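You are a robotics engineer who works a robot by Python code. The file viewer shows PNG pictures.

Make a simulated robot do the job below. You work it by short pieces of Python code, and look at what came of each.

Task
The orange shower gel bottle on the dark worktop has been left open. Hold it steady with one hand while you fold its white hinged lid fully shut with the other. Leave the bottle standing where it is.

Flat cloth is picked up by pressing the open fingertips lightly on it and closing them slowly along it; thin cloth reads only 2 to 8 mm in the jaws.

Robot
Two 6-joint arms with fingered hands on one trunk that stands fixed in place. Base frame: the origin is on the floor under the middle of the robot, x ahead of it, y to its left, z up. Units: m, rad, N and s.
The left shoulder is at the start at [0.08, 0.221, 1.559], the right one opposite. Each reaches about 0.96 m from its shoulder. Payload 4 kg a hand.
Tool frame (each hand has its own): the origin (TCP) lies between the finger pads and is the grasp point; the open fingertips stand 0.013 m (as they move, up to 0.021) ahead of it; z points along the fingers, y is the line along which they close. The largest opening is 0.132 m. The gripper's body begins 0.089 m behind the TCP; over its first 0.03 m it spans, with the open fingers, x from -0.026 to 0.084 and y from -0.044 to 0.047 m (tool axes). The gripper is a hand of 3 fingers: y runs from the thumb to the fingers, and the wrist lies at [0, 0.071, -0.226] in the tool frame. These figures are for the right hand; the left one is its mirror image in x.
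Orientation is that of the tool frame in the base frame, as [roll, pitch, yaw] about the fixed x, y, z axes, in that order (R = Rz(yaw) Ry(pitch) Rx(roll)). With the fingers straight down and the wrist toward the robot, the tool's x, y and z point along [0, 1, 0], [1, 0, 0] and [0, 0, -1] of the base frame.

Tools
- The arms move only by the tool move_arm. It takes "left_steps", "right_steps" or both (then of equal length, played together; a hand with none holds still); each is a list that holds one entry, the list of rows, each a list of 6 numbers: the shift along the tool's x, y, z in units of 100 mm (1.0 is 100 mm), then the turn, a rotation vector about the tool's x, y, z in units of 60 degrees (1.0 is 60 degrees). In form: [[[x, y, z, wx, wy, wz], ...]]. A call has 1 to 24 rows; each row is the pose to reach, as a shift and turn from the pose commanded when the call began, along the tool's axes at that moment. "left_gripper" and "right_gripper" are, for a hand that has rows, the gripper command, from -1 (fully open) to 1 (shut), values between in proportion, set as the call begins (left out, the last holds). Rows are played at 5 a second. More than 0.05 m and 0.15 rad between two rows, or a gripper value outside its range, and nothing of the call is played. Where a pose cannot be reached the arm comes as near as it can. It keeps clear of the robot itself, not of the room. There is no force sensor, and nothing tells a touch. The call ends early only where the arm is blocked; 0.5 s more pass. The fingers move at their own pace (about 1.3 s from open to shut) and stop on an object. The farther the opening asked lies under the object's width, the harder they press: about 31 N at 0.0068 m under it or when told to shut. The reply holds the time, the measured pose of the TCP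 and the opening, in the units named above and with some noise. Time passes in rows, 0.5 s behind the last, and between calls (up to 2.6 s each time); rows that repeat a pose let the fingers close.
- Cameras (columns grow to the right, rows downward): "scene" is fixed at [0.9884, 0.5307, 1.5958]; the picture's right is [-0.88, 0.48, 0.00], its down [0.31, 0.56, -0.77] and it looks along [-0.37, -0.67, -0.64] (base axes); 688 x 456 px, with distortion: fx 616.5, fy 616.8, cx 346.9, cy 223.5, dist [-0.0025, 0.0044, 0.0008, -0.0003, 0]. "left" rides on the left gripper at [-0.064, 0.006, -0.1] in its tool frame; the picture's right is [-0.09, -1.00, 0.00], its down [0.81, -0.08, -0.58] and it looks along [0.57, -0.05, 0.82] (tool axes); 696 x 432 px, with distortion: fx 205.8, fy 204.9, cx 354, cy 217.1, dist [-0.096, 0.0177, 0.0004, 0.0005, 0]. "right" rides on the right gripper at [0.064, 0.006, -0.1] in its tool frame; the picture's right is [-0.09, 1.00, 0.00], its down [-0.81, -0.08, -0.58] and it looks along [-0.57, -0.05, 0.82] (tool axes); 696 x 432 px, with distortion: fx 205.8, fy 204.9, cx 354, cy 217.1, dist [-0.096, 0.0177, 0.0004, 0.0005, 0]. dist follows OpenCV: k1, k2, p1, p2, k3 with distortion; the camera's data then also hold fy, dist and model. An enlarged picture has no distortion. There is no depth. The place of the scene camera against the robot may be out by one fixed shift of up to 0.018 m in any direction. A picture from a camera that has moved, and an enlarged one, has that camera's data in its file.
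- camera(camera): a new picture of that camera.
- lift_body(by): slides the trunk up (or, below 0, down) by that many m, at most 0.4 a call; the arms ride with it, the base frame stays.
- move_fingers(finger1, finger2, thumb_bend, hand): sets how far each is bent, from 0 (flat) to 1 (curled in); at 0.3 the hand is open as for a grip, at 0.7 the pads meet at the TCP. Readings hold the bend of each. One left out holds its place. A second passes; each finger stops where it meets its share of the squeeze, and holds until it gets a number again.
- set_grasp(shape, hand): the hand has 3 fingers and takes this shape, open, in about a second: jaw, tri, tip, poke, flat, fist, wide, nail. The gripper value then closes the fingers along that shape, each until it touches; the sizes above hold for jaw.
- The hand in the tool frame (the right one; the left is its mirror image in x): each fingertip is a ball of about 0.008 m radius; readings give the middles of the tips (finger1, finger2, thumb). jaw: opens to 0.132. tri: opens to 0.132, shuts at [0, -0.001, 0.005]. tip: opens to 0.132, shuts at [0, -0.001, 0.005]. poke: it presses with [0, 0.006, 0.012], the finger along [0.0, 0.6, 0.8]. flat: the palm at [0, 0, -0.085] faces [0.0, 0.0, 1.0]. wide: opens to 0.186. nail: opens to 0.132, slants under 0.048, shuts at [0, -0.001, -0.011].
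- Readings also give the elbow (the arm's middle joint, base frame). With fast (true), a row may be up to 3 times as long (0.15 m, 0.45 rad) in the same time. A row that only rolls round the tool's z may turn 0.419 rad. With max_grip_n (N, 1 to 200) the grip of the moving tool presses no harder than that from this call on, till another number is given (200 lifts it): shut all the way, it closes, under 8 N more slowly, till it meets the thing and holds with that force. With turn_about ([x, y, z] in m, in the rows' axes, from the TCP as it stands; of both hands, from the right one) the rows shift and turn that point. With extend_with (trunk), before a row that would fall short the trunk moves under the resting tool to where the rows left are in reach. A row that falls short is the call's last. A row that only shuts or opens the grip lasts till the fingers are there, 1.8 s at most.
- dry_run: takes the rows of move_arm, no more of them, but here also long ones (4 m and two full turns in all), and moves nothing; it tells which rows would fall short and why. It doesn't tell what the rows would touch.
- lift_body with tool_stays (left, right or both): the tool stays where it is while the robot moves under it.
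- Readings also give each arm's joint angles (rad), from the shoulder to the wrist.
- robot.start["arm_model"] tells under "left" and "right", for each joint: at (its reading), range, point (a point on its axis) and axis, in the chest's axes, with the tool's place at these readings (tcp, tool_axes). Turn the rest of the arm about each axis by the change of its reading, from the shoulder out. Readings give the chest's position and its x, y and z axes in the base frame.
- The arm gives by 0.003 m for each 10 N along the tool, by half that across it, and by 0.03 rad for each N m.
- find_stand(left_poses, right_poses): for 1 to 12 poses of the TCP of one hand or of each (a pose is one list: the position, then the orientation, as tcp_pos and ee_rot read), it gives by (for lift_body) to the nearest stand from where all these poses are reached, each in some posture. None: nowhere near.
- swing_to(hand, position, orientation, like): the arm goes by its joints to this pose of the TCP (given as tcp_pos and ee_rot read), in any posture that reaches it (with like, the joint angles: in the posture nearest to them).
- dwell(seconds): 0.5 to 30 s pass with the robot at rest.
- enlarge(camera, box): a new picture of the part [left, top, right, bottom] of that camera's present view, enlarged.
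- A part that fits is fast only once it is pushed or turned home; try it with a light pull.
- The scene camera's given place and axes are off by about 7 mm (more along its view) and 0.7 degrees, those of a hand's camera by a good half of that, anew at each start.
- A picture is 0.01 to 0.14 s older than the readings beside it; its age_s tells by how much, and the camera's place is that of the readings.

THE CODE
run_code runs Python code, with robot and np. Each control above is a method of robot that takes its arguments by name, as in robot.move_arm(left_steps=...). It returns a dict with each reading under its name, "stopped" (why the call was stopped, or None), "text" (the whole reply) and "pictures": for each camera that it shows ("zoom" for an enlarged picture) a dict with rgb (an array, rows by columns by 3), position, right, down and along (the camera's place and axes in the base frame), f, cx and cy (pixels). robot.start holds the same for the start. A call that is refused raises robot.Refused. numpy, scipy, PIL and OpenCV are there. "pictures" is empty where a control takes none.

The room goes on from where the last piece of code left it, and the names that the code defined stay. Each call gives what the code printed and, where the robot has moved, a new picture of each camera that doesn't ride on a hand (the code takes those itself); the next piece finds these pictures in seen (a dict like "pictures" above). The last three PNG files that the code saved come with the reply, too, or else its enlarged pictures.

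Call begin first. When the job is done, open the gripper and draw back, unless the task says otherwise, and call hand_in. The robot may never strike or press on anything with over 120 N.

Request:
begin()

```text
The code runs in /workdir/runs/start0.
clock: 0.0
left_tcp_pos: [0.6015, 0.2209, 0.942]
left_ee_rot: [-3.138, 0.0, 1.57]
left_gripper_width: 0.1318
left_shape: jaw
left_bend: [0.3, 0.3, 0.3]
left_fingertips: [[-0.0117, 0.0738, 0.0054], [0.0117, 0.0739, 0.0048], [0.0005, -0.0747, 0.0041]]
left_joint angles: [0.0, 0.679, 0.0, 0.642, 0.0, -2.018, 0.0]
left_elbow: [0.3475, 0.2213, 1.2915]
right_tcp_pos: [0.6002, -0.2197, 0.9428]
right_ee_rot: [-3.14, 0.001, 1.571]
right_gripper_width: 0.1321
right_shape: jaw
right_bend: [0.3, 0.3, 0.3]
right_fingertips: [[0.0121, 0.0747, 0.0055], [-0.0122, 0.0744, 0.0053], [0.0001, -0.0756, 0.0034]]
right_joint angles: [0.0, 0.679, 0.0, 0.646, 0.0, -2.019, 0.0]
right_elbow: [0.3448, -0.2213, 1.2913]
trunk travel left (down, up): [-0.812, 0.028]
chest position: [0.0059, 0.0004, 1.5587]
chest axes: [[1.0, 0.0, -0.0036], [0.0, 1.0, 0.0], [0.0036, 0.0, 1.0]]
at 0 s; pictures: scene
```

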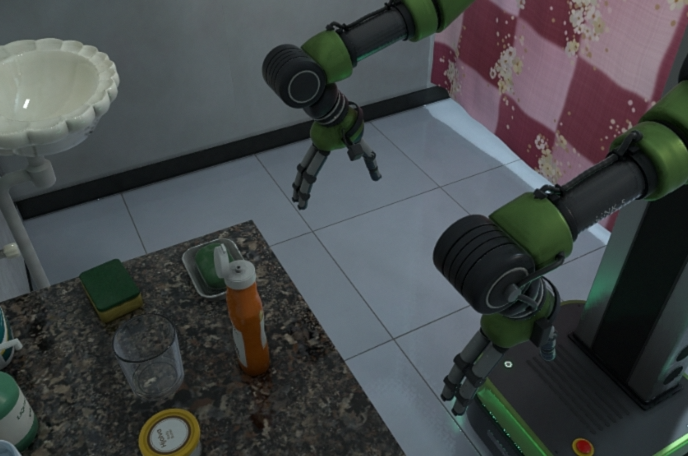

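```python
from PIL import Image
import numpy as np, cv2, json
def save(p,name):
    Image.fromarray(np.asarray(p['rgb']).astype('uint8')).save(name)
print(robot.start.keys())
print(robot.start['arm_model'])
r=robot.enlarge(camera='scene',box=[180,220,300,390]); save(r['pictures']['zoom'],'z.png')
print({k:v for k,v in r['pictures']['zoom'].items() if k!='rgb'})
P0={}
for c in ['left','right']:
    r=robot.camera(camera=c); p=r['pictures'][c]; save(p,c+'.png'); P0[c]=p
    print({k:v for k,v in p.items() if k!='rgb'})
print(r.keys())
```

```text
dict_keys(['stopped', 'text', 'clock', 'left_tcp_pos', 'left_ee_rot', 'left_gripper_width', 'left_shape', 'left_bend', 'left_fingertips', 'left_joint angles', 'left_elbow', 'right_tcp_pos', 'right_ee_rot', 'right_gripper_width', 'right_shape', 'right_bend', 'right_fingertips', 'right_joint angles', 'right_elbow', 'trunk travel left (down, up)', 'chest position', 'chest axes', 'pictures', 'arm_model'])
{'left': {'at': [0.0, 0.67858, 0.0, 0.64298, 0.00017, -2.01743, 0.00017], 'range': [[-1.8675, 1.8675], [-1.15192, 2.16421], [0.0, 0.0], [0.03491, 2.56563], [-2.86234, 2.86234], [-2.00713, 2.00713], [-3.00197, 3.00197]], 'point': [[0.074, 0.2208, 0.104], [0.0744, 0.2208, 0.0004], [0.1453, 0.2208, -0.0869], [0.3403, 0.2208, -0.2667], [0.4372, 0.2208, -0.3301], [0.6628, 0.2209, -0.3867], [0.6181, 0.2208, -0.4405]], 'axis': [[-0.0036, 0.0, 1.0], [0.0, -1.0, 0.0], [0.0, 0.0, 0.0], [0.0, -1.0, 0.0], [-0.97, 0.0, 0.2431], [0.0001, -1.0, 0.0001], [0.6382, 0.0001, 0.7699]], 'slides': [False, False, False, False, False, False, False], 'tcp': [0.5935, 0.2208, -0.6127], 'tool_axes': [[-0.0002, 1.0, 0.0], [1.0, 0.0002, 0.0059], [0.0059, 0.0, -1.0]]}, 'right': {'at': [0.0, 0.67806, 0.0, 0.64595, 0.0, -2.01987, 0.0], 'range': [[-1.8675, 1.8675], [-1.15192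, 2.16421], [0.0, 0.0], [0.03491, 2.56563], [-2.86234, 2.86234], [-2.00713, 2.00713], [-3.00197, 3.00197]], 'point': [[0.074, -0.2208, 0.104], [0.0744, -0.2208, 0.0004], [0.1453, -0.2208, -0.0869], [0.3401, -0.2208, -0.2669], [0.4372, -0.2208, -0.3301], [0.6629, -0.2208, -0.3861], [0.6183, -0.2208, -0.44]], 'axis': [[0.0036, 0.0, -1.0], [0.0, -1.0, 0.0], [0.0, 0.0, 0.0], [0.0, -1.0, 0.0], [0.9706, 0.0, -0.2409], [0.0, -1.0, 0.0], [-0.6383, -0.0001, -0.7698]], 'slides': [False, False, False, False, False, False, False], 'tcp': [0.5935, -0.2208, -0.6121], 'tool_axes': [[0.0, 1.0, 0.0], [1.0, 0.0, 0.0058], [0.0058, 0.0, -1.0]]}}
{'position': array([0.9884, 0.5307, 1.5958]), 'right': array([-0.8787,  0.4774,  0.    ]), 'down': array([ 0.3065,  0.5642, -0.7666]), 'along': array([-0.366 , -0.6736, -0.6421]), 'f': 1641.7, 'cx': 628.5, 'cy': 9.3, 'age_s': 0.034}
{'position': array([0.6046, 0.156 , 1.0416]), 'right': array([-0.9958, -0.0922,  0.0024]), 'down': array([-0.0741,  0.8153,  0.5742]), 'along': array([-0.0549,  0.5715, -0.8187]), 'f': 205.8, 'cx': 354.0, 'cy': 217.1, 'fy': 204.9, 'dist': array([-0.096 ,  0.0177,  0.0004,  0.0005,  0.    ]), 'model': 'radial', 'age_s': 0.031}
{'position': array([ 0.6076, -0.1573,  1.0426]), 'right': array([ 0.9957, -0.0928, -0.0016]), 'down': array([-0.0751, -0.8159,  0.5733]), 'along': array([-0.0544, -0.5707, -0.8194]), 'f': 205.8, 'cx': 354.0, 'cy': 217.1, 'fy': 204.9, 'dist': array([-0.096 ,  0.0177,  0.0004,  0.0005,  0.    ]), 'model': 'radial', 'age_s': 0.03}
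dict_keys(['stopped', 'text', 'taken', 'pictures'])
at 0 s; pictures: z.png, left.png, right.png
```

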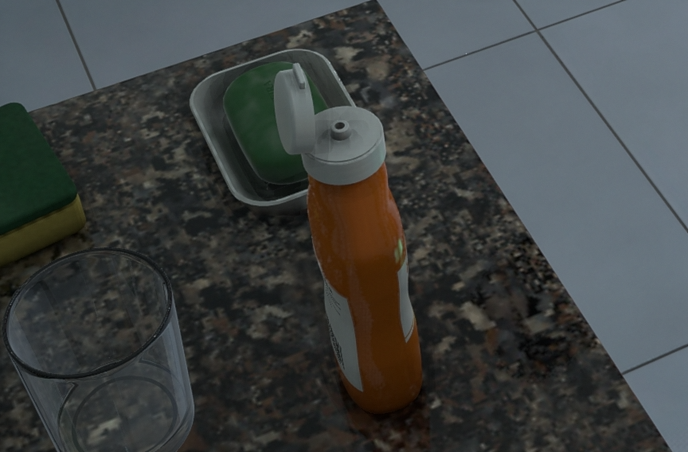

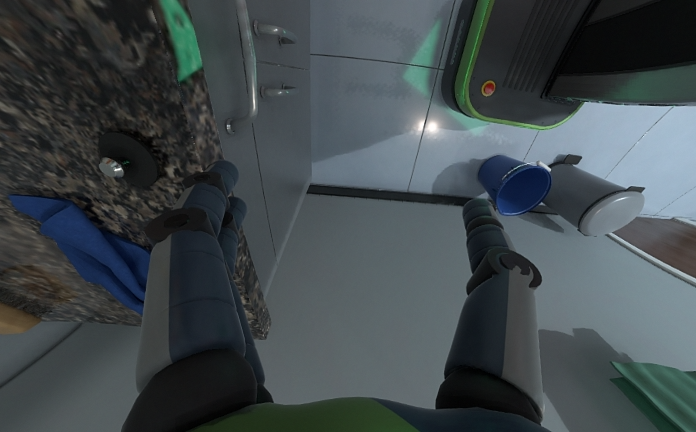

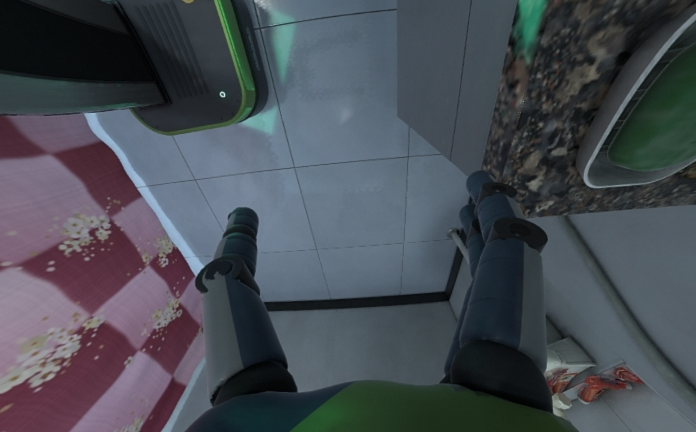

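```python
from scipy.spatial.transform import Rotation as Rot
def ray(p,u,v):
    f=p['f']; fy=p.get('fy',f)
    if 'dist' in p and p['dist'] is not None:
        K=np.array([[f,0,p['cx']],[0,fy,p['cy']],[0,0,1.]])
        x,y=cv2.undistortPointsIter(np.array([[[u,v]]],float),K,np.array(p['dist'],float),None,None,(3,100,1e-9)).ravel()
    else:
        x,y=(u-p['cx'])/f,(v-p['cy'])/fy
    d=np.array(p['right'])*x+np.array(p['down'])*y+np.array(p['along'])
    return np.array(p['position']),d/np.linalg.norm(d)
def proj(p,X):
    X=np.atleast_2d(X)-np.array(p['position'])
    c=np.stack([X@p['right'],X@p['down'],X@p['along']],1)
    f=p['f']; fy=p.get('fy',f)
    K=np.array([[f,0,p['cx']],[0,fy,p['cy']],[0,0,1.]])
    d=np.array(p['dist'],float) if p.get('dist') is not None else np.zeros(5)
    return cv2.projectPoints(c,np.zeros(3),np.zeros(3),K,d)[0].reshape(-1,2)
def tri(*rays):
    A=np.zeros((3,3));b=np.zeros(3)
    for o,d in rays:
        M=np.eye(3)-np.outer(d,d);A+=M;b+=M@o
    X=np.linalg.solve(A,b)
    return X,[round(float(np.linalg.norm(np.cross(X-o,d))),4) for o,d in rays]
def onz(r,z):
    o,d=r; return o+d*(z-o[2])/d[2]
np.set_printoptions(precision=4,suppress=True)
S=robot.start['pictures']['scene']
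print(tri(ray(S,252,221),ray(P0['right'],519,217)))
for z in [0.75,0.8,0.85,0.9]:
    print(z,onz(ray(S,252,221),z),onz(ray(S,405,455),z),onz(ray(S,254,364),z))
r=robot.enlarge(camera='scene',box=[200,235,280,300]); save(r['pictures']['zoom'],'z.png'); Z0=r['pictures']['zoom']
r=robot.enlarge(camera='scene',box=[0,200,400,456]); save(r['pictures']['zoom'],'z2.png');Z1=r['pictures']['zoom']
```

```text
(array([ 0.7396, -0.2674,  0.9099]), [0.0042, 0.0042])
0.75 [ 0.6813 -0.4612  0.75  ] [0.6847 0.1513 0.75  ] [ 0.8187 -0.1084  0.75  ]
0.8 [ 0.6995 -0.4026  0.8   ] [0.7026 0.1738 0.8   ] [ 0.8287 -0.0706  0.8   ]
0.85 [ 0.7176 -0.344   0.85  ] [0.7206 0.1962 0.85  ] [ 0.8387 -0.0328  0.85  ]
0.9 [ 0.7358 -0.2853  0.9   ] [0.7385 0.2186 0.9   ] [0.8488 0.0049 0.9   ]
at 0 s; pictures: z.png, z2.png
```

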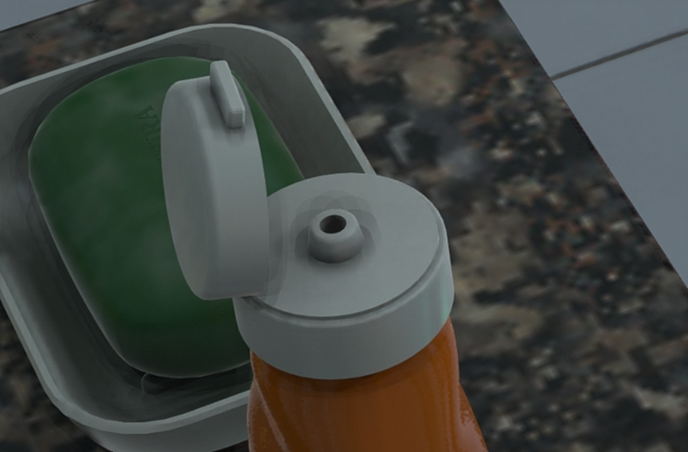

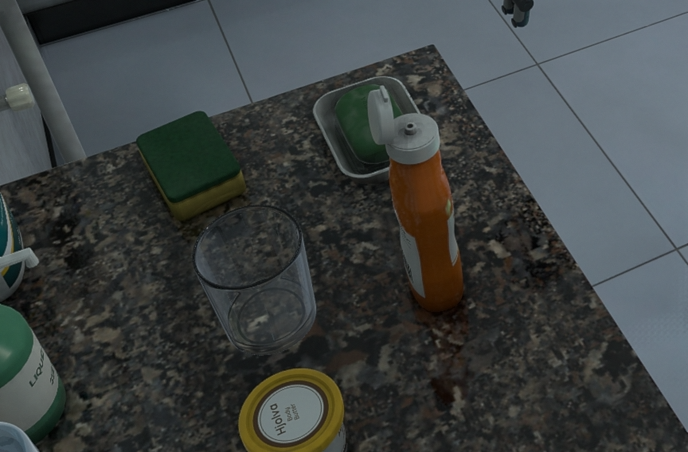

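```python
for z in [1.05,1.07,1.08,1.09,1.1,1.12]:
    print(z,onz(ray(Z0,338,245),z),onz(ray(Z0,255,297),z),onz(ray(Z0,226,90),z+0.04))
for n,(u,v),z in [('glassbase',(268,315),.905),('glasstop',(250,246),1.0),('yellow',(291,412),.97),('soap',(368,125),.93),('sponge',(188,155),.93),('green',(20,400),.92)]:
    print(n,onz(ray(Z1,u,v),z))
```

```text
1.05 [ 0.8409 -0.0261  1.05  ] [ 0.8588 -0.0207  1.05  ] [ 0.855  -0.0312  1.09  ]
1.07 [ 0.8463 -0.0057  1.07  ] [ 0.8635 -0.0005  1.07  ] [ 0.8603 -0.009   1.11  ]
1.08 [0.849  0.0045 1.08  ] [0.8659 0.0096 1.08  ] [0.8629 0.0021 1.12  ]
1.09 [0.8517 0.0147 1.09  ] [0.8683 0.0197 1.09  ] [0.8656 0.0132 1.13  ]
1.1 [0.8544 0.0249 1.1   ] [0.8706 0.0298 1.1   ] [0.8682 0.0243 1.14  ]
1.12 [0.8598 0.0453 1.12  ] [0.8754 0.05   1.12  ] [0.8735 0.0465 1.16  ]
glassbase [ 0.974  -0.0339  0.905 ]
glasstop [ 0.9714 -0.0213  1.    ]
yellow [0.9826 0.1019 0.97  ]
soap [ 0.84   -0.1745  0.93  ]
sponge [ 0.9909 -0.2136  0.93  ]
green [ 1.149  -0.0339  0.92  ]
at 0 s; pictures: none, as the robot has not moved
```

```python
from scipy.optimize import least_squares
AM=robot.start['arm_model']
CH0=np.array(robot.start['chest position']); CA=np.array(robot.start['chest axes']).T
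def fk(h,q,chz):
    m=AM[h]; R=np.eye(3); t=np.zeros(3); pts=[]
    for i in range(7):
        a=np.array(m['axis'][i]); p=np.array(m['point'][i])
        pts.append(R@p+t)
        if np.linalg.norm(a)<.5: continue
        Ri=Rot.from_rotvec(a/np.linalg.norm(a)*(q[i]-m['at'][i])).as_matrix()
        t=R@(p-Ri@p)+t; R=R@Ri
    c=np.array([CH0[0],CH0[1],chz])
    return CA@(R@np.array(m['tcp'])+t)+c, CA@R@np.array(m['tool_axes']).T, [CA@p+c for p in pts]
IDX=[0,1,3,4,5,6]
def ik(h,pos,R,chz,q0=None,n=30):
    m=AM[h]; lo=np.array(m['range'])[IDX,0]; hi=np.array(m['range'])[IDX,1]
    sols=[]; rng=np.random.default_rng(0)
    for k in range(n):
        x0=rng.uniform(lo,hi) if (q0 is None or k>0) else np.clip(np.array(q0)[IDX],lo+1e-4,hi-1e-4)
        def f(x):
            q=np.zeros(7); q[IDX]=x; p,Rr,_=fk(h,q,chz)
            return np.r_[p-pos,0.3*Rot.from_matrix(Rr@R.T).as_rotvec()]
        s=least_squares(f,x0,bounds=(lo,hi),max_nfev=60)
        if s.cost<1e-6:
            q=np.zeros(7); q[IDX]=s.x
            if not any(np.abs(q-u).max()<.05 for u in sols): sols.append(q)
    return sols
def Rzy(z,y):
    z=np.array(z,float); z/=np.linalg.norm(z); y=np.array(y,float); y-=z*(y@z); y/=np.linalg.norm(y)
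    return np.stack([np.cross(y,z),y,z],1)
def eul(R): return Rot.from_matrix(R).as_euler('xyz').tolist()
print(fk('left',robot.start['left_joint angles'],CH0[2])[:2])
for chz in [1.4,1.3]:
  for a in [0,30,60,80]:
    ar=np.radians(a)
    R=Rzy([np.cos(ar),-np.sin(ar),0],[np.sin(ar),np.cos(ar),0])
    s=ik('left',np.array([.85,0,.99]),R,chz,n=10)
    print(chz,'hold',a,[q.round(2) for q in s], [fk('left',q,chz)[2][3] for q in s[:1]])
  for nm,R in [('down',Rzy([0,0,-1],[1,0,0])),('down y-',Rzy([0,0,-1],[0,-1,0])),('down y-x',Rzy([0,0,-1],[-1,0,0])),('down diag',Rzy([0,0,-1],[-1,-1,0]))]:
    s=ik('right',np.array([.87,0,1.1]),R,chz,n=10)
    print(chz,nm,[q.round(2) for q in s])
```

```text
(array([0.597 , 0.2212, 0.9439]), array([[-0.    ,  1.    ,  0.0012],
       [ 1.    ,  0.    ,  0.0001],
       [ 0.0001,  0.0012, -1.    ]]))
1.4 hold 0 [array([-0.27,  0.6 ,  0.  ,  0.72, -1.07,  0.49,  2.59]), array([-0.27,  0.6 ,  0.  ,  0.72,  2.07, -0.49, -0.55])] [array([0.3141, 0.1564, 1.1117])]
1.4 hold 30 [] []
1.4 hold 60 [] []
1.4 hold 80 [] []
1.4 down []
1.4 down y- []
1.4 down y-x []
1.4 down diag []
1.3 hold 0 [array([-0.27,  0.52,  0.  ,  1.14,  1.36, -0.44,  0.23]), array([-0.27,  0.52,  0.  ,  1.14, -1.78,  0.44, -2.91])] [array([0.2928, 0.1624, 0.9945])]
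1.3 hold 30 [array([-0.08,  0.7 ,  0.  ,  0.84,  1.58, -1.14, -0.03])] [array([0.3502, 0.2003, 1.0379])]
1.3 hold 60 [] []
1.3 hold 80 [] []
1.3 down []
1.3 down y- []
1.3 down y-x []
1.3 down diag []
at 0 s; pictures: none, as the robot has not moved
```

```python
ST=dict(robot.start)
def upd(r):
    global ST
    ST.update({k:v for k,v in r.items() if k not in('pictures',)})
    return r
def pose(h): return np.array(ST[h+'_tcp_pos']),Rot.from_euler('xyz',ST[h+'_ee_rot']).as_matrix()
CMD={h:pose(h) for h in ['left','right']}
def show(hs=('left','right')):
    for h in hs:
        print(h,np.array(ST[h+'_tcp_pos']),np.array(ST[h+'_ee_rot']),'w',ST[h+'_gripper_width'],'bend',ST[h+'_bend'],'q',ST[h+'_joint angles'])
    print('chest',ST['chest position'],'stopped',ST['stopped'],'t',ST['clock'])
def rows_of(base,poses):
    p0,R0=base
    return [list(np.r_[R0.T@(p-p0)/0.1,Rot.from_matrix(R0.T@R).as_rotvec()/(np.pi/3)].astype(float)) for p,R in poses]
def line(a,b,step=0.02,astep=0.1):
    rv=Rot.from_matrix(a[1].T@b[1]).as_rotvec()
    n=int(max(1,np.ceil(np.linalg.norm(b[0]-a[0])/step),np.ceil(np.linalg.norm(rv)/astep)))
    return [(a[0]+(b[0]-a[0])*k/n,a[1]@Rot.from_rotvec(rv*k/n).as_matrix()) for k in range(1,n+1)]
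def play(h,poses,**kw):
    r=None
    for i in range(0,len(poses),24):
        ch=poses[i:i+24]
        r=upd(robot.move_arm(**{h+'_steps':[rows_of(CMD[h],ch)]},**kw))
        CMD[h]=ch[-1]
        p,R=pose(h); e=np.linalg.norm(p-ch[-1][0])
        if r['stopped'] or e>0.012:
            print('STOP',r['stopped'],e,r['text']); CMD[h]=pose(h); return r
    return r
def goto(h,p,R=None,step=0.02,astep=0.1,**kw):
    if R is None: R=CMD[h][1]
    return play(h,line(CMD[h],(np.array(p,float),R),step,astep),**kw)
def jpath(h,q1,n=None):
    q0=np.array(ST[h+'_joint angles']); chz=ST['chest position'][2]
    for n in range(2,100):
        ps=[fk(h,q0+(q1-q0)*k/n,chz)[:2] for k in range(n+1)]
        if all(np.linalg.norm(a[0]-b[0])<0.035 and np.linalg.norm(Rot.from_matrix(a[1].T@b[1]).as_rotvec())<0.12 for a,b in zip(ps,ps[1:])): break
    return ps[1:]
chz=CH0[2]
Rh=lambda a:Rzy([np.cos(np.radians(a)),-np.sin(np.radians(a)),0],[np.sin(np.radians(a)),np.cos(np.radians(a)),0])
sl=ik('left',np.array([0.68,0.10,1.33]),Rh(20),chz,n=10); print(sl)
Rr=Rzy([0.866,0,-0.5],[0.5,0,0.866])
sr=ik('right',np.array([0.65,-0.22,1.40]),Rr,chz,n=10); print(sr)
for h,s in [('left',sl),('right',sr)]:
    s=[q for q in s if q[5]<0]
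    if s:
        ps=jpath(h,s[0]); print(h,len(ps)); print(np.array([p for p,R in ps])[::2])
```

```text
[array([ 0.0543,  0.1572,  0.    ,  1.9292,  1.3258, -1.1664,  0.5661]), array([ 0.0539,  0.1568,  0.    ,  1.9293, -1.8161,  1.1659, -2.5755])]
[]
left 18
[[0.6146 0.2083 0.9451]
 [0.6486 0.1831 0.9572]
 [0.6791 0.1599 0.9816]
 [0.7039 0.1397 1.0173]
 [0.7211 0.1232 1.0628]
 [0.7293 0.1108 1.116 ]
 [0.7277 0.1027 1.1746]
 [0.7159 0.0988 1.2363]
 [0.6943 0.0988 1.299 ]]
at 0 s; pictures: none, as the robot has not moved
```

```python
r=upd(robot.set_grasp(shape='poke',hand='right')); print(r['text'])
r=robot.enlarge(camera='scene',box=[250,80,430,230]); save(r['pictures']['zoom'],'z.png')
r=robot.camera(camera='right'); save(r['pictures']['right'],'right.png')
```

```text
clock: 1.6
left_tcp_pos: [0.6012, 0.2209, 0.9416]
left_ee_rot: [-3.138, 0.0, 1.57]
left_gripper_width: 0.1318
left_shape: jaw
left_bend: [0.3, 0.3, 0.3]
left_fingertips: [[-0.0117, 0.0738, 0.0054], [0.0117, 0.0739, 0.0048], [0.0005, -0.0747, 0.0041]]
left_joint angles: [0.0, 0.679, 0.0, 0.641, 0.0, -2.016, 0.0]
left_elbow: [0.3475, 0.2213, 1.2915]
right_tcp_pos: [0.5999, -0.2197, 0.9425]
right_ee_rot: [-3.14, 0.001, 1.571]
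right_gripper_width: 0.0001
right_shape: poke
right_bend: [0.74, 0.74, 0.73]
right_fingertips: [[0.0118, 0.0141, -0.0205], [-0.0125, 0.0141, -0.0197], [-0.0002, 0.0256, -0.012]]
right_joint angles: [0.0, 0.679, 0.0, 0.644, 0.0, -2.019, 0.0]
right_elbow: [0.3448, -0.2213, 1.2913]
trunk travel left (down, up): [-0.812, 0.028]
chest position: [0.0059, 0.0004, 1.5587]
chest axes: [[1.0, 0.0, -0.0036], [0.0, 1.0, 0.0], [0.0036, 0.0, 1.0]]
at 2 s; pictures: scene, z.png, right.png
```

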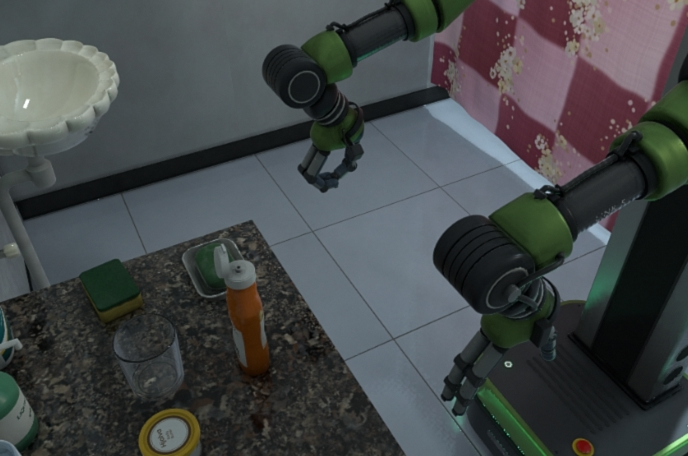

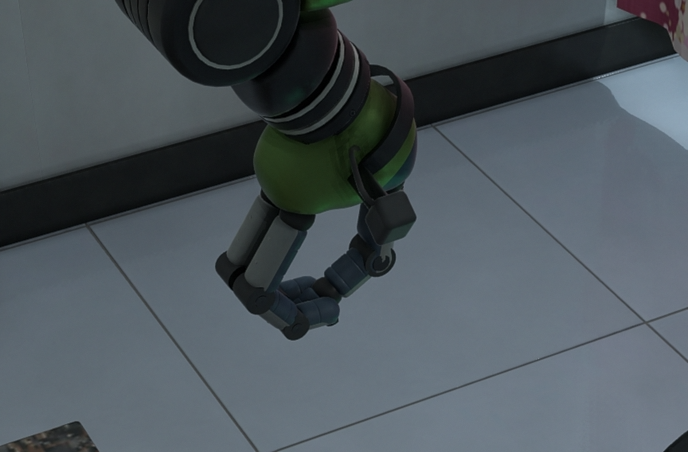

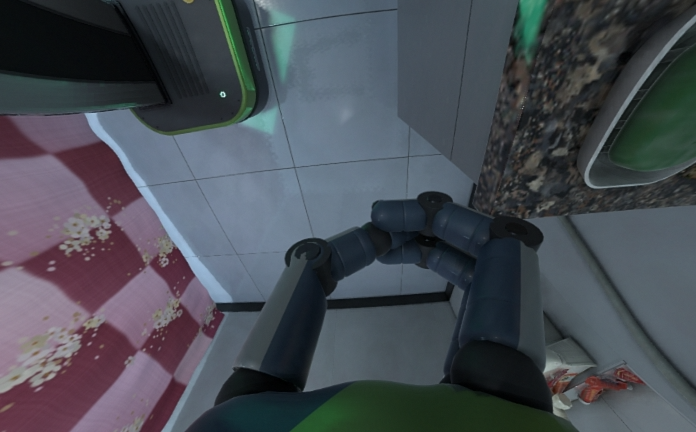

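```python
r=upd(robot.dwell(seconds=1.5)); print(r['right_bend'],r['right_fingertips'])
r=robot.camera(camera='right'); save(r['pictures']['right'],'right.png')
r=upd(robot.set_grasp(shape='jaw',hand='right')); print(r['right_bend'],r['right_fingertips'])
for b in [0.0,0.5,0.6]:
    r=upd(robot.move_fingers(finger1=b,finger2=b,thumb_bend=b,hand='right')); r=upd(robot.dwell(seconds=0.5)); print(b,r['right_bend'],r['right_fingertips'])
r=robot.camera(camera='right'); save(r['pictures']['right'],'right2.png')
```

```text
[0.74, 0.74, 0.76] [[0.0116, 0.0136, -0.0215], [-0.011, 0.014, -0.0216], [-0.0004, 0.0257, -0.0143]]
[0.33, 0.33, 0.3] [[0.012, 0.0698, 0.0061], [-0.0114, 0.0685, 0.006], [0.0, -0.072, 0.0046]]
0.0 [0.01, 0.01, 0.03] [[0.012, 0.1024, -0.0128], [-0.0105, 0.1033, -0.0124], [-0.0002, -0.1035, -0.0154]]
0.5 [0.49, 0.49, 0.5] [[0.0112, 0.0432, 0.0049], [-0.0122, 0.0421, 0.0057], [-0.0001, -0.0421, 0.004]]
0.6 [0.6, 0.6, 0.6] [[0.0114, 0.0248, 0.006], [-0.0122, 0.0254, 0.0059], [-0.0005, -0.026, 0.0042]]
at 9 s; pictures: scene, right.png, right2.png
```

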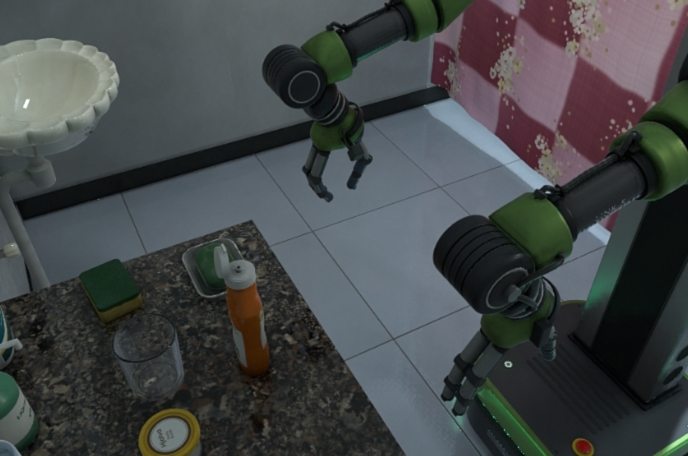

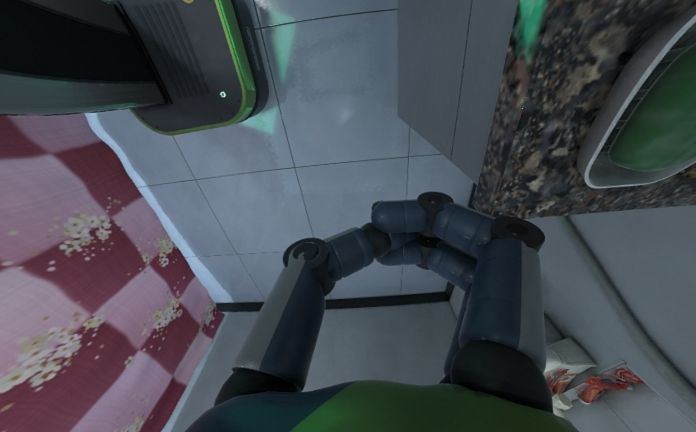

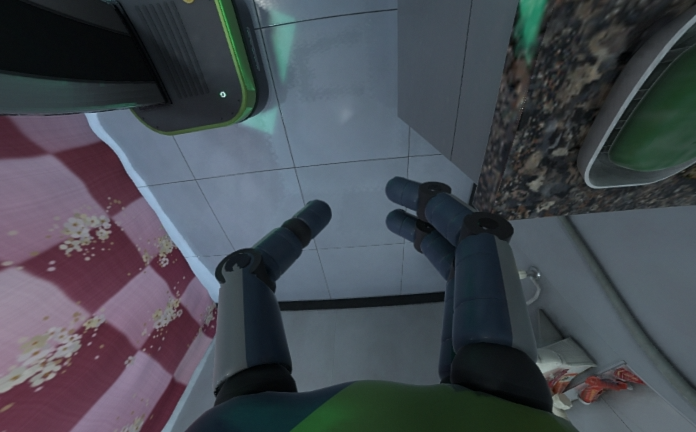

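```python
def Rp(tilt,yaw,roll=0):
    t=np.radians(tilt)
    R=Rzy([np.sin(t),0,-np.cos(t)],[np.cos(t),0,np.sin(t)])
    return Rot.from_euler('z',yaw,degrees=True).as_matrix()@R@Rot.from_euler('z',roll,degrees=True).as_matrix()
for chz in [1.36,1.30]:
  print('hold',chz,[[q.round(2) for q in ik('left',np.array([.86,0,.985]),Rh(a),chz,n=6) if q[5]<0] for a in (10,20,30)])
  for tilt,yaw,roll in [(45,0,0),(55,0,0),(65,0,0),(55,30,0),(35,30,90),(35,30,-90),(20,30,150),(20,30,-150),(45,45,90),(45,45,-90),(15,15,165)]:
    s=ik('right',np.array([.88,0,1.11]),Rp(tilt,yaw,roll),chz,n=8)
    print(chz,tilt,yaw,roll,[q.round(2) for q in s if q[5]<0])
```

```text
hold 1.36 [[array([-0.19,  0.62,  0.  ,  0.79,  1.77, -0.69, -0.25])], [array([-0.13,  0.71,  0.  ,  0.63,  1.74, -0.94, -0.29])], []]
1.36 45 0 0 []
1.36 55 0 0 [array([-0.32,  1.12,  0.  ,  0.76, -0.08, -1.63,  0.31])]
1.36 65 0 0 [array([-0.34,  0.97,  0.  ,  0.98, -0.14, -1.53,  0.31])]
1.36 55 30 0 [array([-0.22,  1.12,  0.  ,  0.76,  0.08, -1.63, -0.29])]
1.36 35 30 90 []
1.36 35 30 -90 [array([-0.32,  1.1 ,  0.  ,  0.8 , -0.61, -1.23, -1.54])]
1.36 20 30 150 [array([-0.17,  1.25,  0.  ,  0.5 ,  0.74, -1.02,  2.05])]
1.36 20 30 -150 []
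1.36 45 45 90 []
1.36 45 45 -90 [array([-0.24,  0.95,  0.  ,  1.02, -0.32, -1.02, -1.79])]
1.36 15 15 165 [array([-0.24,  1.21,  0.  ,  0.61,  0.23, -0.89,  2.78])]
hold 1.3 [[array([-0.19,  0.58,  0.  ,  1.04,  1.51, -0.68,  0.07])], [array([-0.13,  0.64,  0.  ,  0.93,  1.57, -0.92,  0.  ])], [array([-0.08,  0.75,  0.  ,  0.73,  1.61, -1.15, -0.1 ])]]
1.3 45 0 0 []
1.3 55 0 0 [array([-0.32,  1.19,  0.  ,  0.79, -0.08, -1.73,  0.3 ])]
1.3 65 0 0 [array([-0.34,  1.04,  0.  ,  1.02, -0.14, -1.64,  0.3 ])]
1.3 55 30 0 [array([-0.22,  1.19,  0.  ,  0.79,  0.08, -1.73, -0.28])]
1.3 35 30 90 []
1.3 35 30 -90 [array([-0.32,  1.17,  0.  ,  0.83, -0.59, -1.32, -1.6 ])]
1.3 20 30 150 [array([-0.17,  1.31,  0.  ,  0.54,  0.7 , -1.1 ,  2.13])]
1.3 20 30 -150 []
1.3 45 45 90 []
1.3 45 45 -90 [array([-0.24,  1.02,  0.  ,  1.06, -0.3 , -1.13, -1.83])]
1.3 15 15 165 [array([-0.24,  1.28,  0.  ,  0.63,  0.22, -0.99,  2.81])]
at 9 s; pictures: none, as the robot has not moved
```

```python
chz=ST['chest position'][2]
sr=[q for q in ik('right',np.array([0.76,-0.12,1.46]),Rp(55,20),chz,n=10) if q[5]<0]; print(sr)
ps=jpath('right',sr[0]); print(np.array([p for p,R in ps])[::2])
sl=[q for q in ik('left',np.array([0.70,0.06,1.32]),Rh(15),chz,n=10) if q[5]<0]; print(sl)
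pl=jpath('left',sl[0]); print(np.array([p for p,R in pl])[::2])
print(robot.dry_run(right_steps=[rows_of(CMD['right'],ps[:24])])['text'])
print(robot.dry_run(left_steps=[rows_of(CMD['left'],pl[:24])])['text'])
```

```text
[]
Traceback (most recent call last):
  File "code9", line 4, in <module>
    ps=jpath('right',sr[0]); print(np.array([p for p,R in ps])[::2])
                     ~~^^^
IndexError: list index out of range
at 9 s; pictures: none, as the robot has not moved
```

```python
sr=[q for q in ik('right',np.array([0.78,-0.14,1.46]),Rp(72,20),chz,n=10) if q[5]<0]; print(sr)
ps=jpath('right',sr[0]); print(np.array([p for p,R in ps])[::2])
sl=[q for q in ik('left',np.array([0.70,0.08,1.32]),Rh(15),chz,n=10) if q[5]<0]; print(sl)
pl=jpath('left',sl[0]); print(np.array([p for p,R in pl])[::2])
print(robot.dry_run(right_steps=[rows_of(CMD['right'],ps[:24])])['text'])
print(robot.dry_run(left_steps=[rows_of(CMD['left'],pl[:24])])['text'])
```

```text
[]
Traceback (most recent call last):
  File "code10", line 3, in <module>
    ps=jpath('right',sr[0]); print(np.array([p for p,R in ps])[::2])
                     ~~^^^
IndexError: list index out of range
at 9 s; pictures: none, as the robot has not moved
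```

```python
for z in [1.25,1.32,1.38,1.44]:
  for tilt in [55,72]:
    print(z,tilt,[q.round(2) for q in ik('right',np.array([0.78,-0.14,z]),Rp(tilt,20),chz,n=10)])
```

```text
1.25 55 [array([-0.06,  0.65,  0.  ,  1.49,  0.08, -1.89, -0.26])]
1.25 72 [array([-0.03,  0.48,  0.  ,  1.63,  0.17, -1.58, -0.27])]
1.32 55 []
1.32 72 [array([-0.03,  0.57,  0.  ,  1.71,  0.17, -1.74, -0.25])]
1.38 55 []
1.38 72 [array([-0.03,  0.67,  0.  ,  1.74,  0.18, -1.87, -0.22])]
1.44 55 []
1.44 72 [array([-0.03,  0.78,  0.  ,  1.75,  0.18, -1.99, -0.2 ])]
at 9 s; pictures: none, as the robot has not moved
```

```python
sr=[q for q in ik('right',np.array([0.78,-0.14,1.38]),Rp(72,20),chz,n=10) if q[5]<0]; print(sr)
ps=jpath('right',sr[0]); print(np.array([p for p,R in ps])[::2])
sl=[q for q in ik('left',np.array([0.70,0.08,1.32]),Rh(15),chz,n=10) if q[5]<0]; print(sl)
pl=jpath('left',sl[0]); print(np.array([p for p,R in pl])[::2])
print(robot.dry_run(right_steps=[rows_of(CMD['right'],ps[:24])])['text'])
print(robot.dry_run(left_steps=[rows_of(CMD['left'],pl[:24])])['text'])
```

```text
[array([-0.028 ,  0.668 ,  0.    ,  1.7417,  0.1759, -1.87  , -0.2226])]
[[ 0.6232 -0.2153  0.9623]
 [ 0.6719 -0.2047  1.0056]
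 [ 0.7136 -0.1939  1.0566]
 [ 0.7469 -0.1829  1.1141]
 [ 0.7709 -0.1719  1.1768]
 [ 0.7847 -0.161   1.2431]
 [ 0.7879 -0.1503  1.3114]
 [ 0.78   -0.14    1.38  ]]
[array([-0.0346,  0.1665,  0.    ,  1.8856,  1.2353, -1.0084,  0.5791])]
[[0.6162 0.2069 0.9439]
 [0.6529 0.1785 0.9546]
 [0.6859 0.1517 0.9781]
 [0.7128 0.1278 1.0133]
 [0.7318 0.1079 1.0583]
 [0.7417 0.0927 1.111 ]
 [0.7417 0.0827 1.1689]
 [0.7319 0.0779 1.2294]
 [0.7128 0.0782 1.2902]]
every row is in reach
right fingertips at the last pose, as now bent (base frame): [[0.786, -0.126, 1.403], [0.794, -0.148, 1.403], [0.774, -0.143, 1.355]]
every row is in reach
left fingertips at the last pose, as now bent (base frame): [[0.719, 0.15, 1.334], [0.72, 0.15, 1.31], [0.68, 0.007, 1.322]]
at 9 s; pictures: scene
```

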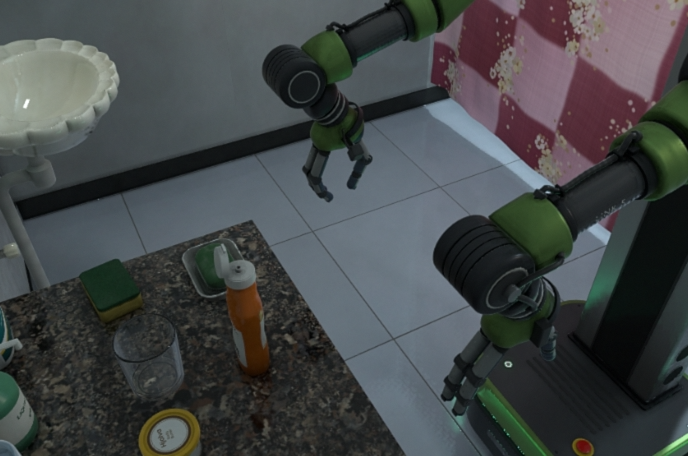

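```python
play('right',ps); play('left',pl,left_gripper=-1); show()
r=upd(robot.lift_body(by=-0.2)); show()
CMD={h:pose(h) for h in ['left','right']}
def cam(c,name=None):
    p=robot.camera(camera=c)['pictures'][c]; save(p,name or c+'.png'); return p
def zoom(c,box,name):
    p=robot.enlarge(camera=c,box=[int(b) for b in box])['pictures']['zoom']; save(p,name); return p
L1=cam('left'); R1=cam('right')
```

```text
left [0.6974 0.0816 1.321 ] [ 0.227  1.567 -0.032] w 0.1318 bend [0.3, 0.3, 0.3] q [-0.033, 0.15, 0.0, 1.913, 1.229, -1.012, 0.586]
right [ 0.777  -0.1429  1.3803] [ 1.886 -0.003  1.922] w 0.0367 bend [0.6, 0.6, 0.6] q [-0.021, 0.66, 0.0, 1.77, 0.183, -1.89, -0.223]
chest [0.005, -0.0003, 1.5594] stopped None t 18.5
left [0.6966 0.0807 1.1227] [0.65  1.567 0.391] w 0.1318 bend [0.3, 0.3, 0.3] q [-0.035, 0.15, 0.0, 1.909, 1.232, -1.009, 0.581]
right [ 0.7758 -0.1439  1.183 ] [ 1.886 -0.003  1.92 ] w 0.0367 bend [0.6, 0.6, 0.6] q [-0.021, 0.656, 0.0, 1.77, 0.183, -1.887, -0.223]
chest [0.0041, -0.0004, 1.3615] stopped None t 21.5
at 22 s; pictures: scene, left.png, right.png
```

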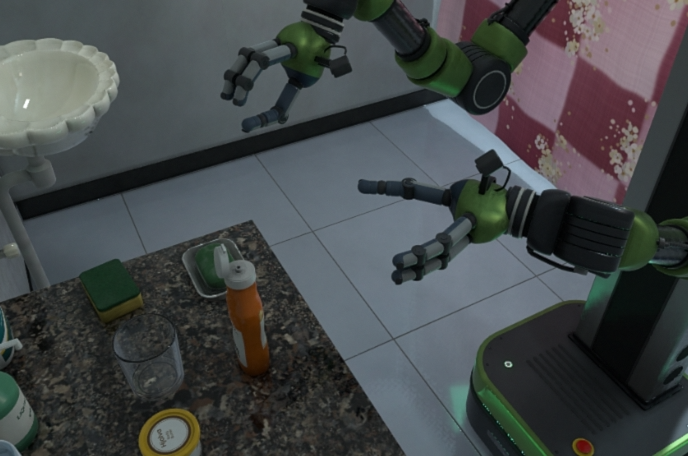

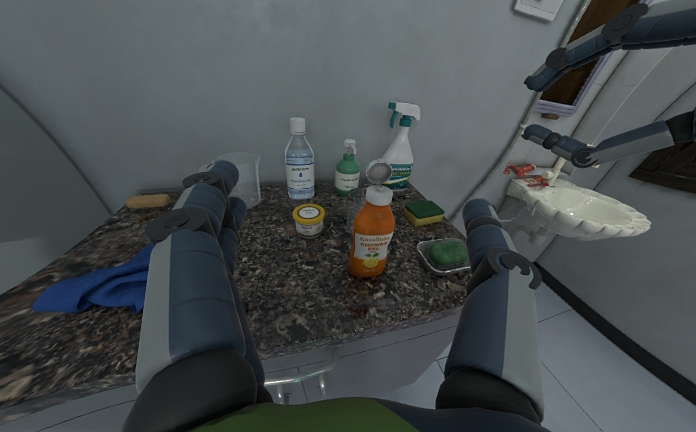

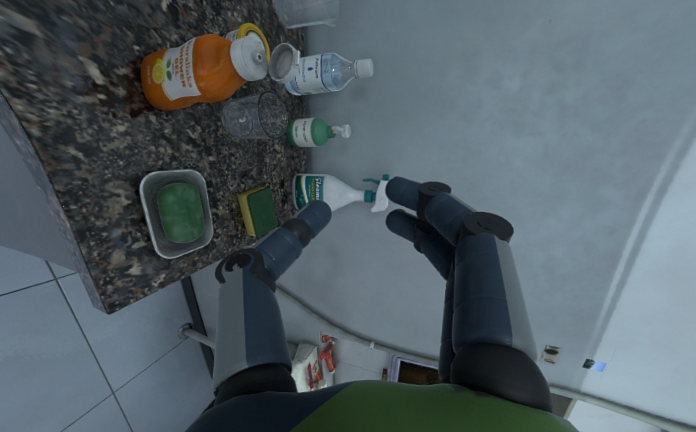

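```python
ZL=zoom('left',[290,150,460,290],'zl.png'); ZL2=zoom('left',[330,150,430,215],'zl2.png'); ZR=zoom('right',[130,10,320,128],'zr.png')
for p in (ZL,ZL2,ZR): print(p['rgb'].shape,{k:v for k,v in p.items() if k!='rgb'})
```

```text
(434, 696, 3) {'position': array([0.6002, 0.1112, 1.186 ]), 'right': array([-0.2565, -0.9622,  0.0913]), 'down': array([-0.5724,  0.0751, -0.8166]), 'along': array([ 0.7789, -0.2617, -0.57  ]), 'f': 612.8, 'cx': 281.6, 'cy': 208.0, 'age_s': 0.029}
(434, 696, 3) {'position': array([0.6002, 0.1112, 1.186 ]), 'right': array([-0.2565, -0.9622,  0.0913]), 'down': array([-0.5724,  0.0751, -0.8166]), 'along': array([ 0.7789, -0.2617, -0.57  ]), 'f': 1335.2, 'cx': 174.5, 'cy': 448.0, 'age_s': 0.029}
(434, 696, 3) {'position': array([ 0.6675, -0.1154,  1.2196]), 'right': array([0.3228, 0.0153, 0.9464]), 'down': array([-0.2562, -0.9611,  0.1029]), 'along': array([ 0.9111, -0.2758, -0.3062]), 'f': 602.5, 'cx': 776.8, 'cy': 701.7, 'age_s': 0.028}
at 22 s; pictures: zl.png, zl2.png, zr.png
```

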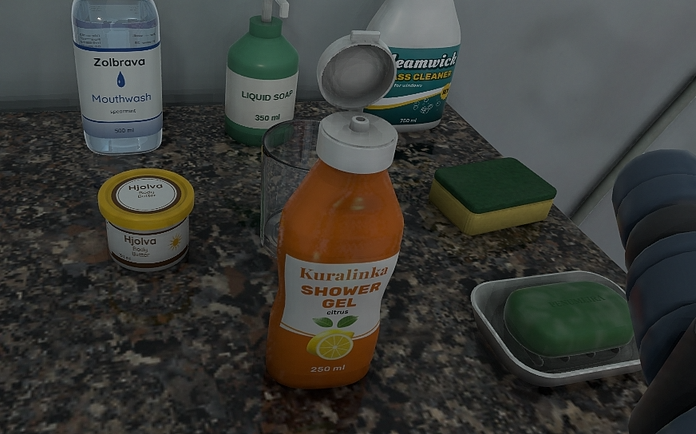

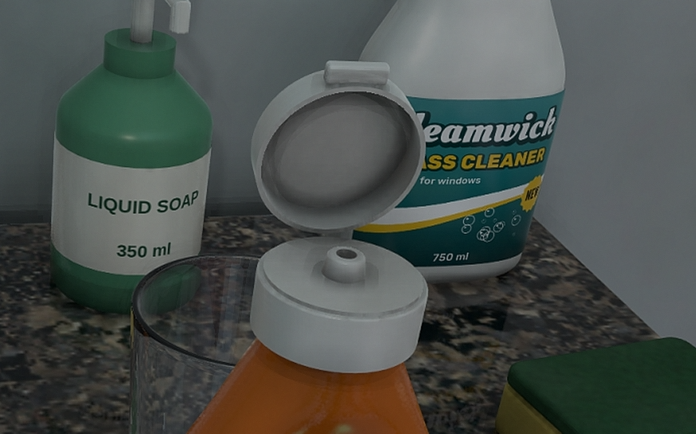

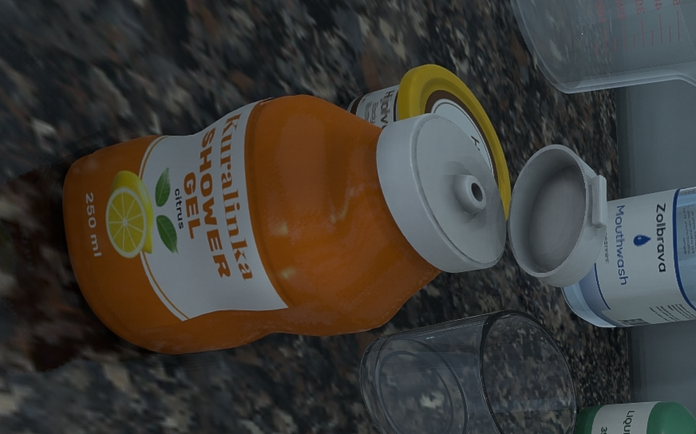

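```python
noz=[ray(ZL2,346,254),ray(ZR,476,190),ray(Z0,334,223)]
print('noz',tri(*noz),tri(*noz[:2]),tri(noz[0],noz[2]),tri(noz[1],noz[2]))
print('tabL',tri(ray(ZL2,327,68),ray(ZR,602,178),ray(Z0,238,113)))
print('tabR',tri(ray(ZL2,388,68),ray(ZR,602,224),ray(Z0,222,64)))
print('hinge',tri(ray(ZL2,337,233),ray(ZR,507,222)))
print('lemon',tri(ray(ZL,334,346),ray(ZR,127,222)))
print('250',tri(ray(ZL,327,369),ray(ZR,91,222)))
print('label TL',tri(ray(ZL,285,254),ray(ZR,254,104)))
print('label TR',tri(ray(ZL,399,253),ray(ZR,287,308)))
print('label BL',tri(ray(ZL,280,325),ray(ZR,160,137)))
print('label BR',tri(ray(ZL,380,323),ray(ZR,186,320)))
print('citrus',tri(ray(ZL,337,312),ray(ZR,180,206)))
```

```text
noz (array([ 0.8457, -0.0135,  1.0594]), [0.0081, 0.0033, 0.0065]) (array([ 0.8566, -0.0113,  1.0502]), [0.0001, 0.0001]) (array([ 0.8438, -0.0098,  1.0619]), [0.0068, 0.0068]) (array([ 0.8429, -0.0188,  1.0626]), [0.0, 0.0])
tabL (array([ 0.8606, -0.0087,  1.0958]), [0.0082, 0.0035, 0.0069])
tabR (array([ 0.8588, -0.0218,  1.0962]), [0.0079, 0.0032, 0.0066])
hinge (array([ 0.8707, -0.0144,  1.049 ]), [0.0006, 0.0006])
lemon (array([ 0.8364, -0.011 ,  0.907 ]), [0.0011, 0.0011])
250 (array([ 0.8357, -0.009 ,  0.8874]), [0.0012, 0.0012])
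label TL (array([0.85  , 0.0212, 0.9691]), [0.0019, 0.0019])
label TR (array([ 0.8422, -0.0426,  0.9724]), [0.0015, 0.0015])
label BL (array([0.8498, 0.0199, 0.9153]), [0.0002, 0.0002])
label BR (array([ 0.8423, -0.0419,  0.9163]), [0.0017, 0.0017])
citrus (array([ 0.8378, -0.0091,  0.9352]), [0.0013, 0.0013])
at 22 s; pictures: none, as the robot has not moved
```

```python
VIEWS=[('left',L1,pose('left')),('right',R1,pose('right'))]
ZV={'ZL':('left',pose('left')),'ZR':('right',pose('right'))}
r=upd(robot.lift_body(by=-0.03)); CMD={h:pose(h) for h in ['left','right']}
goto('left',[0.745,0.008,1.0],Rh(9)); show()
r=upd(robot.dwell(seconds=0.5))
L2=cam('left'); VIEWS.append(('left',L2,pose('left')))
ZLb=zoom('left',[230,40,490,300],'zl.png')
```

```text
left [0.7449 0.0101 0.999 ] [ 0.039  1.569 -0.122] w 0.1318 bend [0.3, 0.3, 0.3] q [-0.227, 0.222, 0.0, 1.538, 1.325, -0.654, 0.305]
right [ 0.7766 -0.1425  1.1513] [ 1.885 -0.004  1.922] w 0.0367 bend [0.6, 0.6, 0.6] q [-0.023, 0.658, 0.0, 1.768, 0.183, -1.887, -0.222]
chest [0.005, -0.0005, 1.3303] stopped None t 24.2
at 25 s; pictures: scene, left.png, zl.png
```

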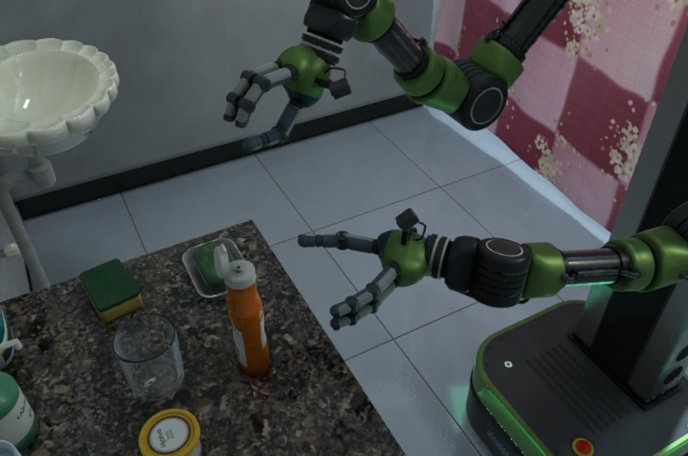

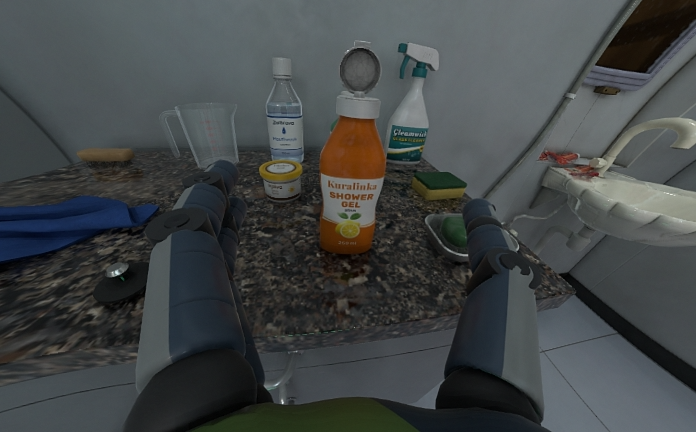

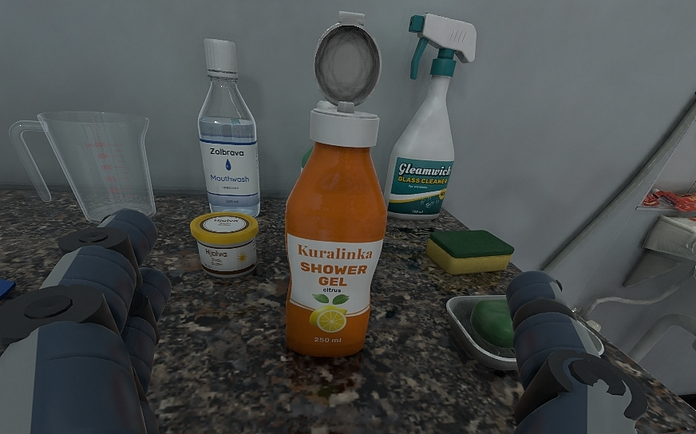

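```python
ZV['ZLb']=('left',pose('left'))
F={'noz':[(ZL2,346,254),(ZLb,346,102.5),(ZR,476,190)],
'tabL':[(ZL2,327,68),(ZLb,340,13),(ZR,602,178)],
'tabR':[(ZL2,388,68),(ZLb,364,15),(ZR,602,224)],
'lemon':[(ZL,334,346),(ZLb,331.5,320),(ZR,127,222)],
'250':[(ZL,327,369),(ZLb,327.5,339.5),(ZR,91,222)],
'citrus':[(ZL,337,312),(ZLb,332,290),(ZR,180,206)],
'TL':[(ZL,285,254),(ZLb,287,235),(ZR,254,104)],
'TR':[(ZL,399,253),(ZLb,383,240),(ZR,287,308)]}
for k,v in F.items():
    rs=[ray(*a) for a in v]; print(k,tri(*rs[:2]),tri(*rs))
p,R=pose('left'); tips=np.array(ST['left_fingertips'])@R.T+p
print(proj(ZLb,tips), ZLb['f'], proj(S,tips))
p,R=pose('right'); tr=np.array(ST['right_fingertips'])@R.T+p; print(proj(S,tr))
ZS=zoom('scene',[200,200,440,360],'zs.png'); print(proj(ZS,tips))
im=ZLb['rgb'].copy()
for t,(u,v) in zip(tips,proj(ZLb,tips)): cv2.circle(im,(int(u),int(v)),int(0.008*ZLb['f']/((t-ZLb['position'])@ZLb['along'])),(255,0,0),1)
Image.fromarray(im).save('a.png')
im=ZS['rgb'].copy()
for t,(u,v) in zip(tips,proj(ZS,tips)): cv2.circle(im,(int(u),int(v)),int(0.008*ZS['f']/((t-ZS['position'])@ZS['along'])),(255,0,0),1)
Image.fromarray(im).save('zs.png')
```

```text
noz (array([ 0.8482, -0.0071,  1.0544]), [0.0003, 0.0003]) (array([ 0.8553, -0.0102,  1.0521]), [0.0012, 0.0027, 0.0019])
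tabL (array([ 0.8618, -0.0017,  1.0923]), [0.0003, 0.0003]) (array([ 0.8694, -0.0051,  1.0908]), [0.0013, 0.0033, 0.0028])
tabR (array([ 0.8596, -0.0145,  1.0929]), [0.0002, 0.0002]) (array([ 0.8675, -0.0184,  1.0913]), [0.0011, 0.0036, 0.003])
lemon (array([ 0.8279, -0.0072,  0.9153]), [0.0002, 0.0002]) (array([ 0.8367, -0.0103,  0.9071]), [0.0017, 0.0014, 0.0008])
250 (array([ 0.8274, -0.0055,  0.8958]), [0.0002, 0.0002]) (array([ 0.836 , -0.0084,  0.8872]), [0.0017, 0.0012, 0.001])
citrus (array([ 0.8301, -0.0059,  0.9412]), [0.0003, 0.0003]) (array([ 0.838 , -0.0085,  0.9352]), [0.0018, 0.0012, 0.001])
TL (array([0.8424, 0.0254, 0.9776]), [0.0006, 0.0006]) (array([0.849 , 0.0227, 0.9717]), [0.0005, 0.0037, 0.004])
TR (array([ 0.8322, -0.0374,  0.9794]), [0.0001, 0.0001]) (array([ 0.8418, -0.0421,  0.9738]), [0.0023, 0.0015, 0.0011])
[[136.1858 236.8176]
 [151.2047 291.1941]
 [518.0343 297.848 ]] 311.8 [[334.7185 325.8966]
 [335.427  338.121 ]
 [302.8737 255.3518]]
[[241.1841 137.9037]
 [229.0292 131.1693]
 [249.0846 159.8573]]
[[385.5659 355.7928]
 [387.5735 390.3315]
 [295.4867 156.4301]]
at 25 s; pictures: a.png, zs.png
```

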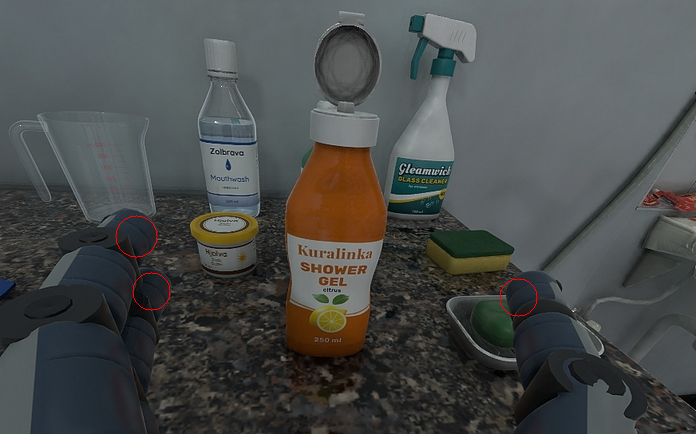

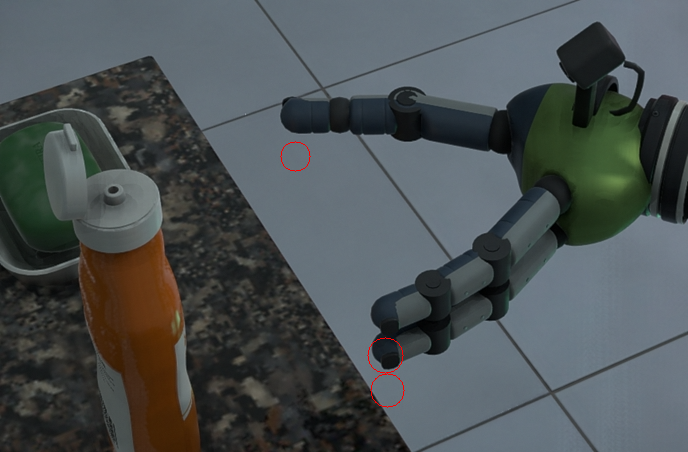

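```python
R2=cam('right'); ZR2=zoom('right',[270,140,470,264],'zr2.png')
p,R=pose('right'); tr=np.array(ST['right_fingertips'])@R.T+p
print(proj(ZR2,tr))
ZS2=zoom('scene',[200,80,320,160],'zs2.png'); print(proj(ZS2,tr))
ZR3=zoom('right',[150,0,350,124],'zr3.png')
```

```text
[[424.5771 152.9952]
 [425.436  268.4108]
 [139.1186 241.8765]]
[[237.4852 327.4615]
 [168.7723 289.3709]
 [282.1722 451.5586]]
at 25 s; pictures: zr2.png, zs2.png, zr3.png
```

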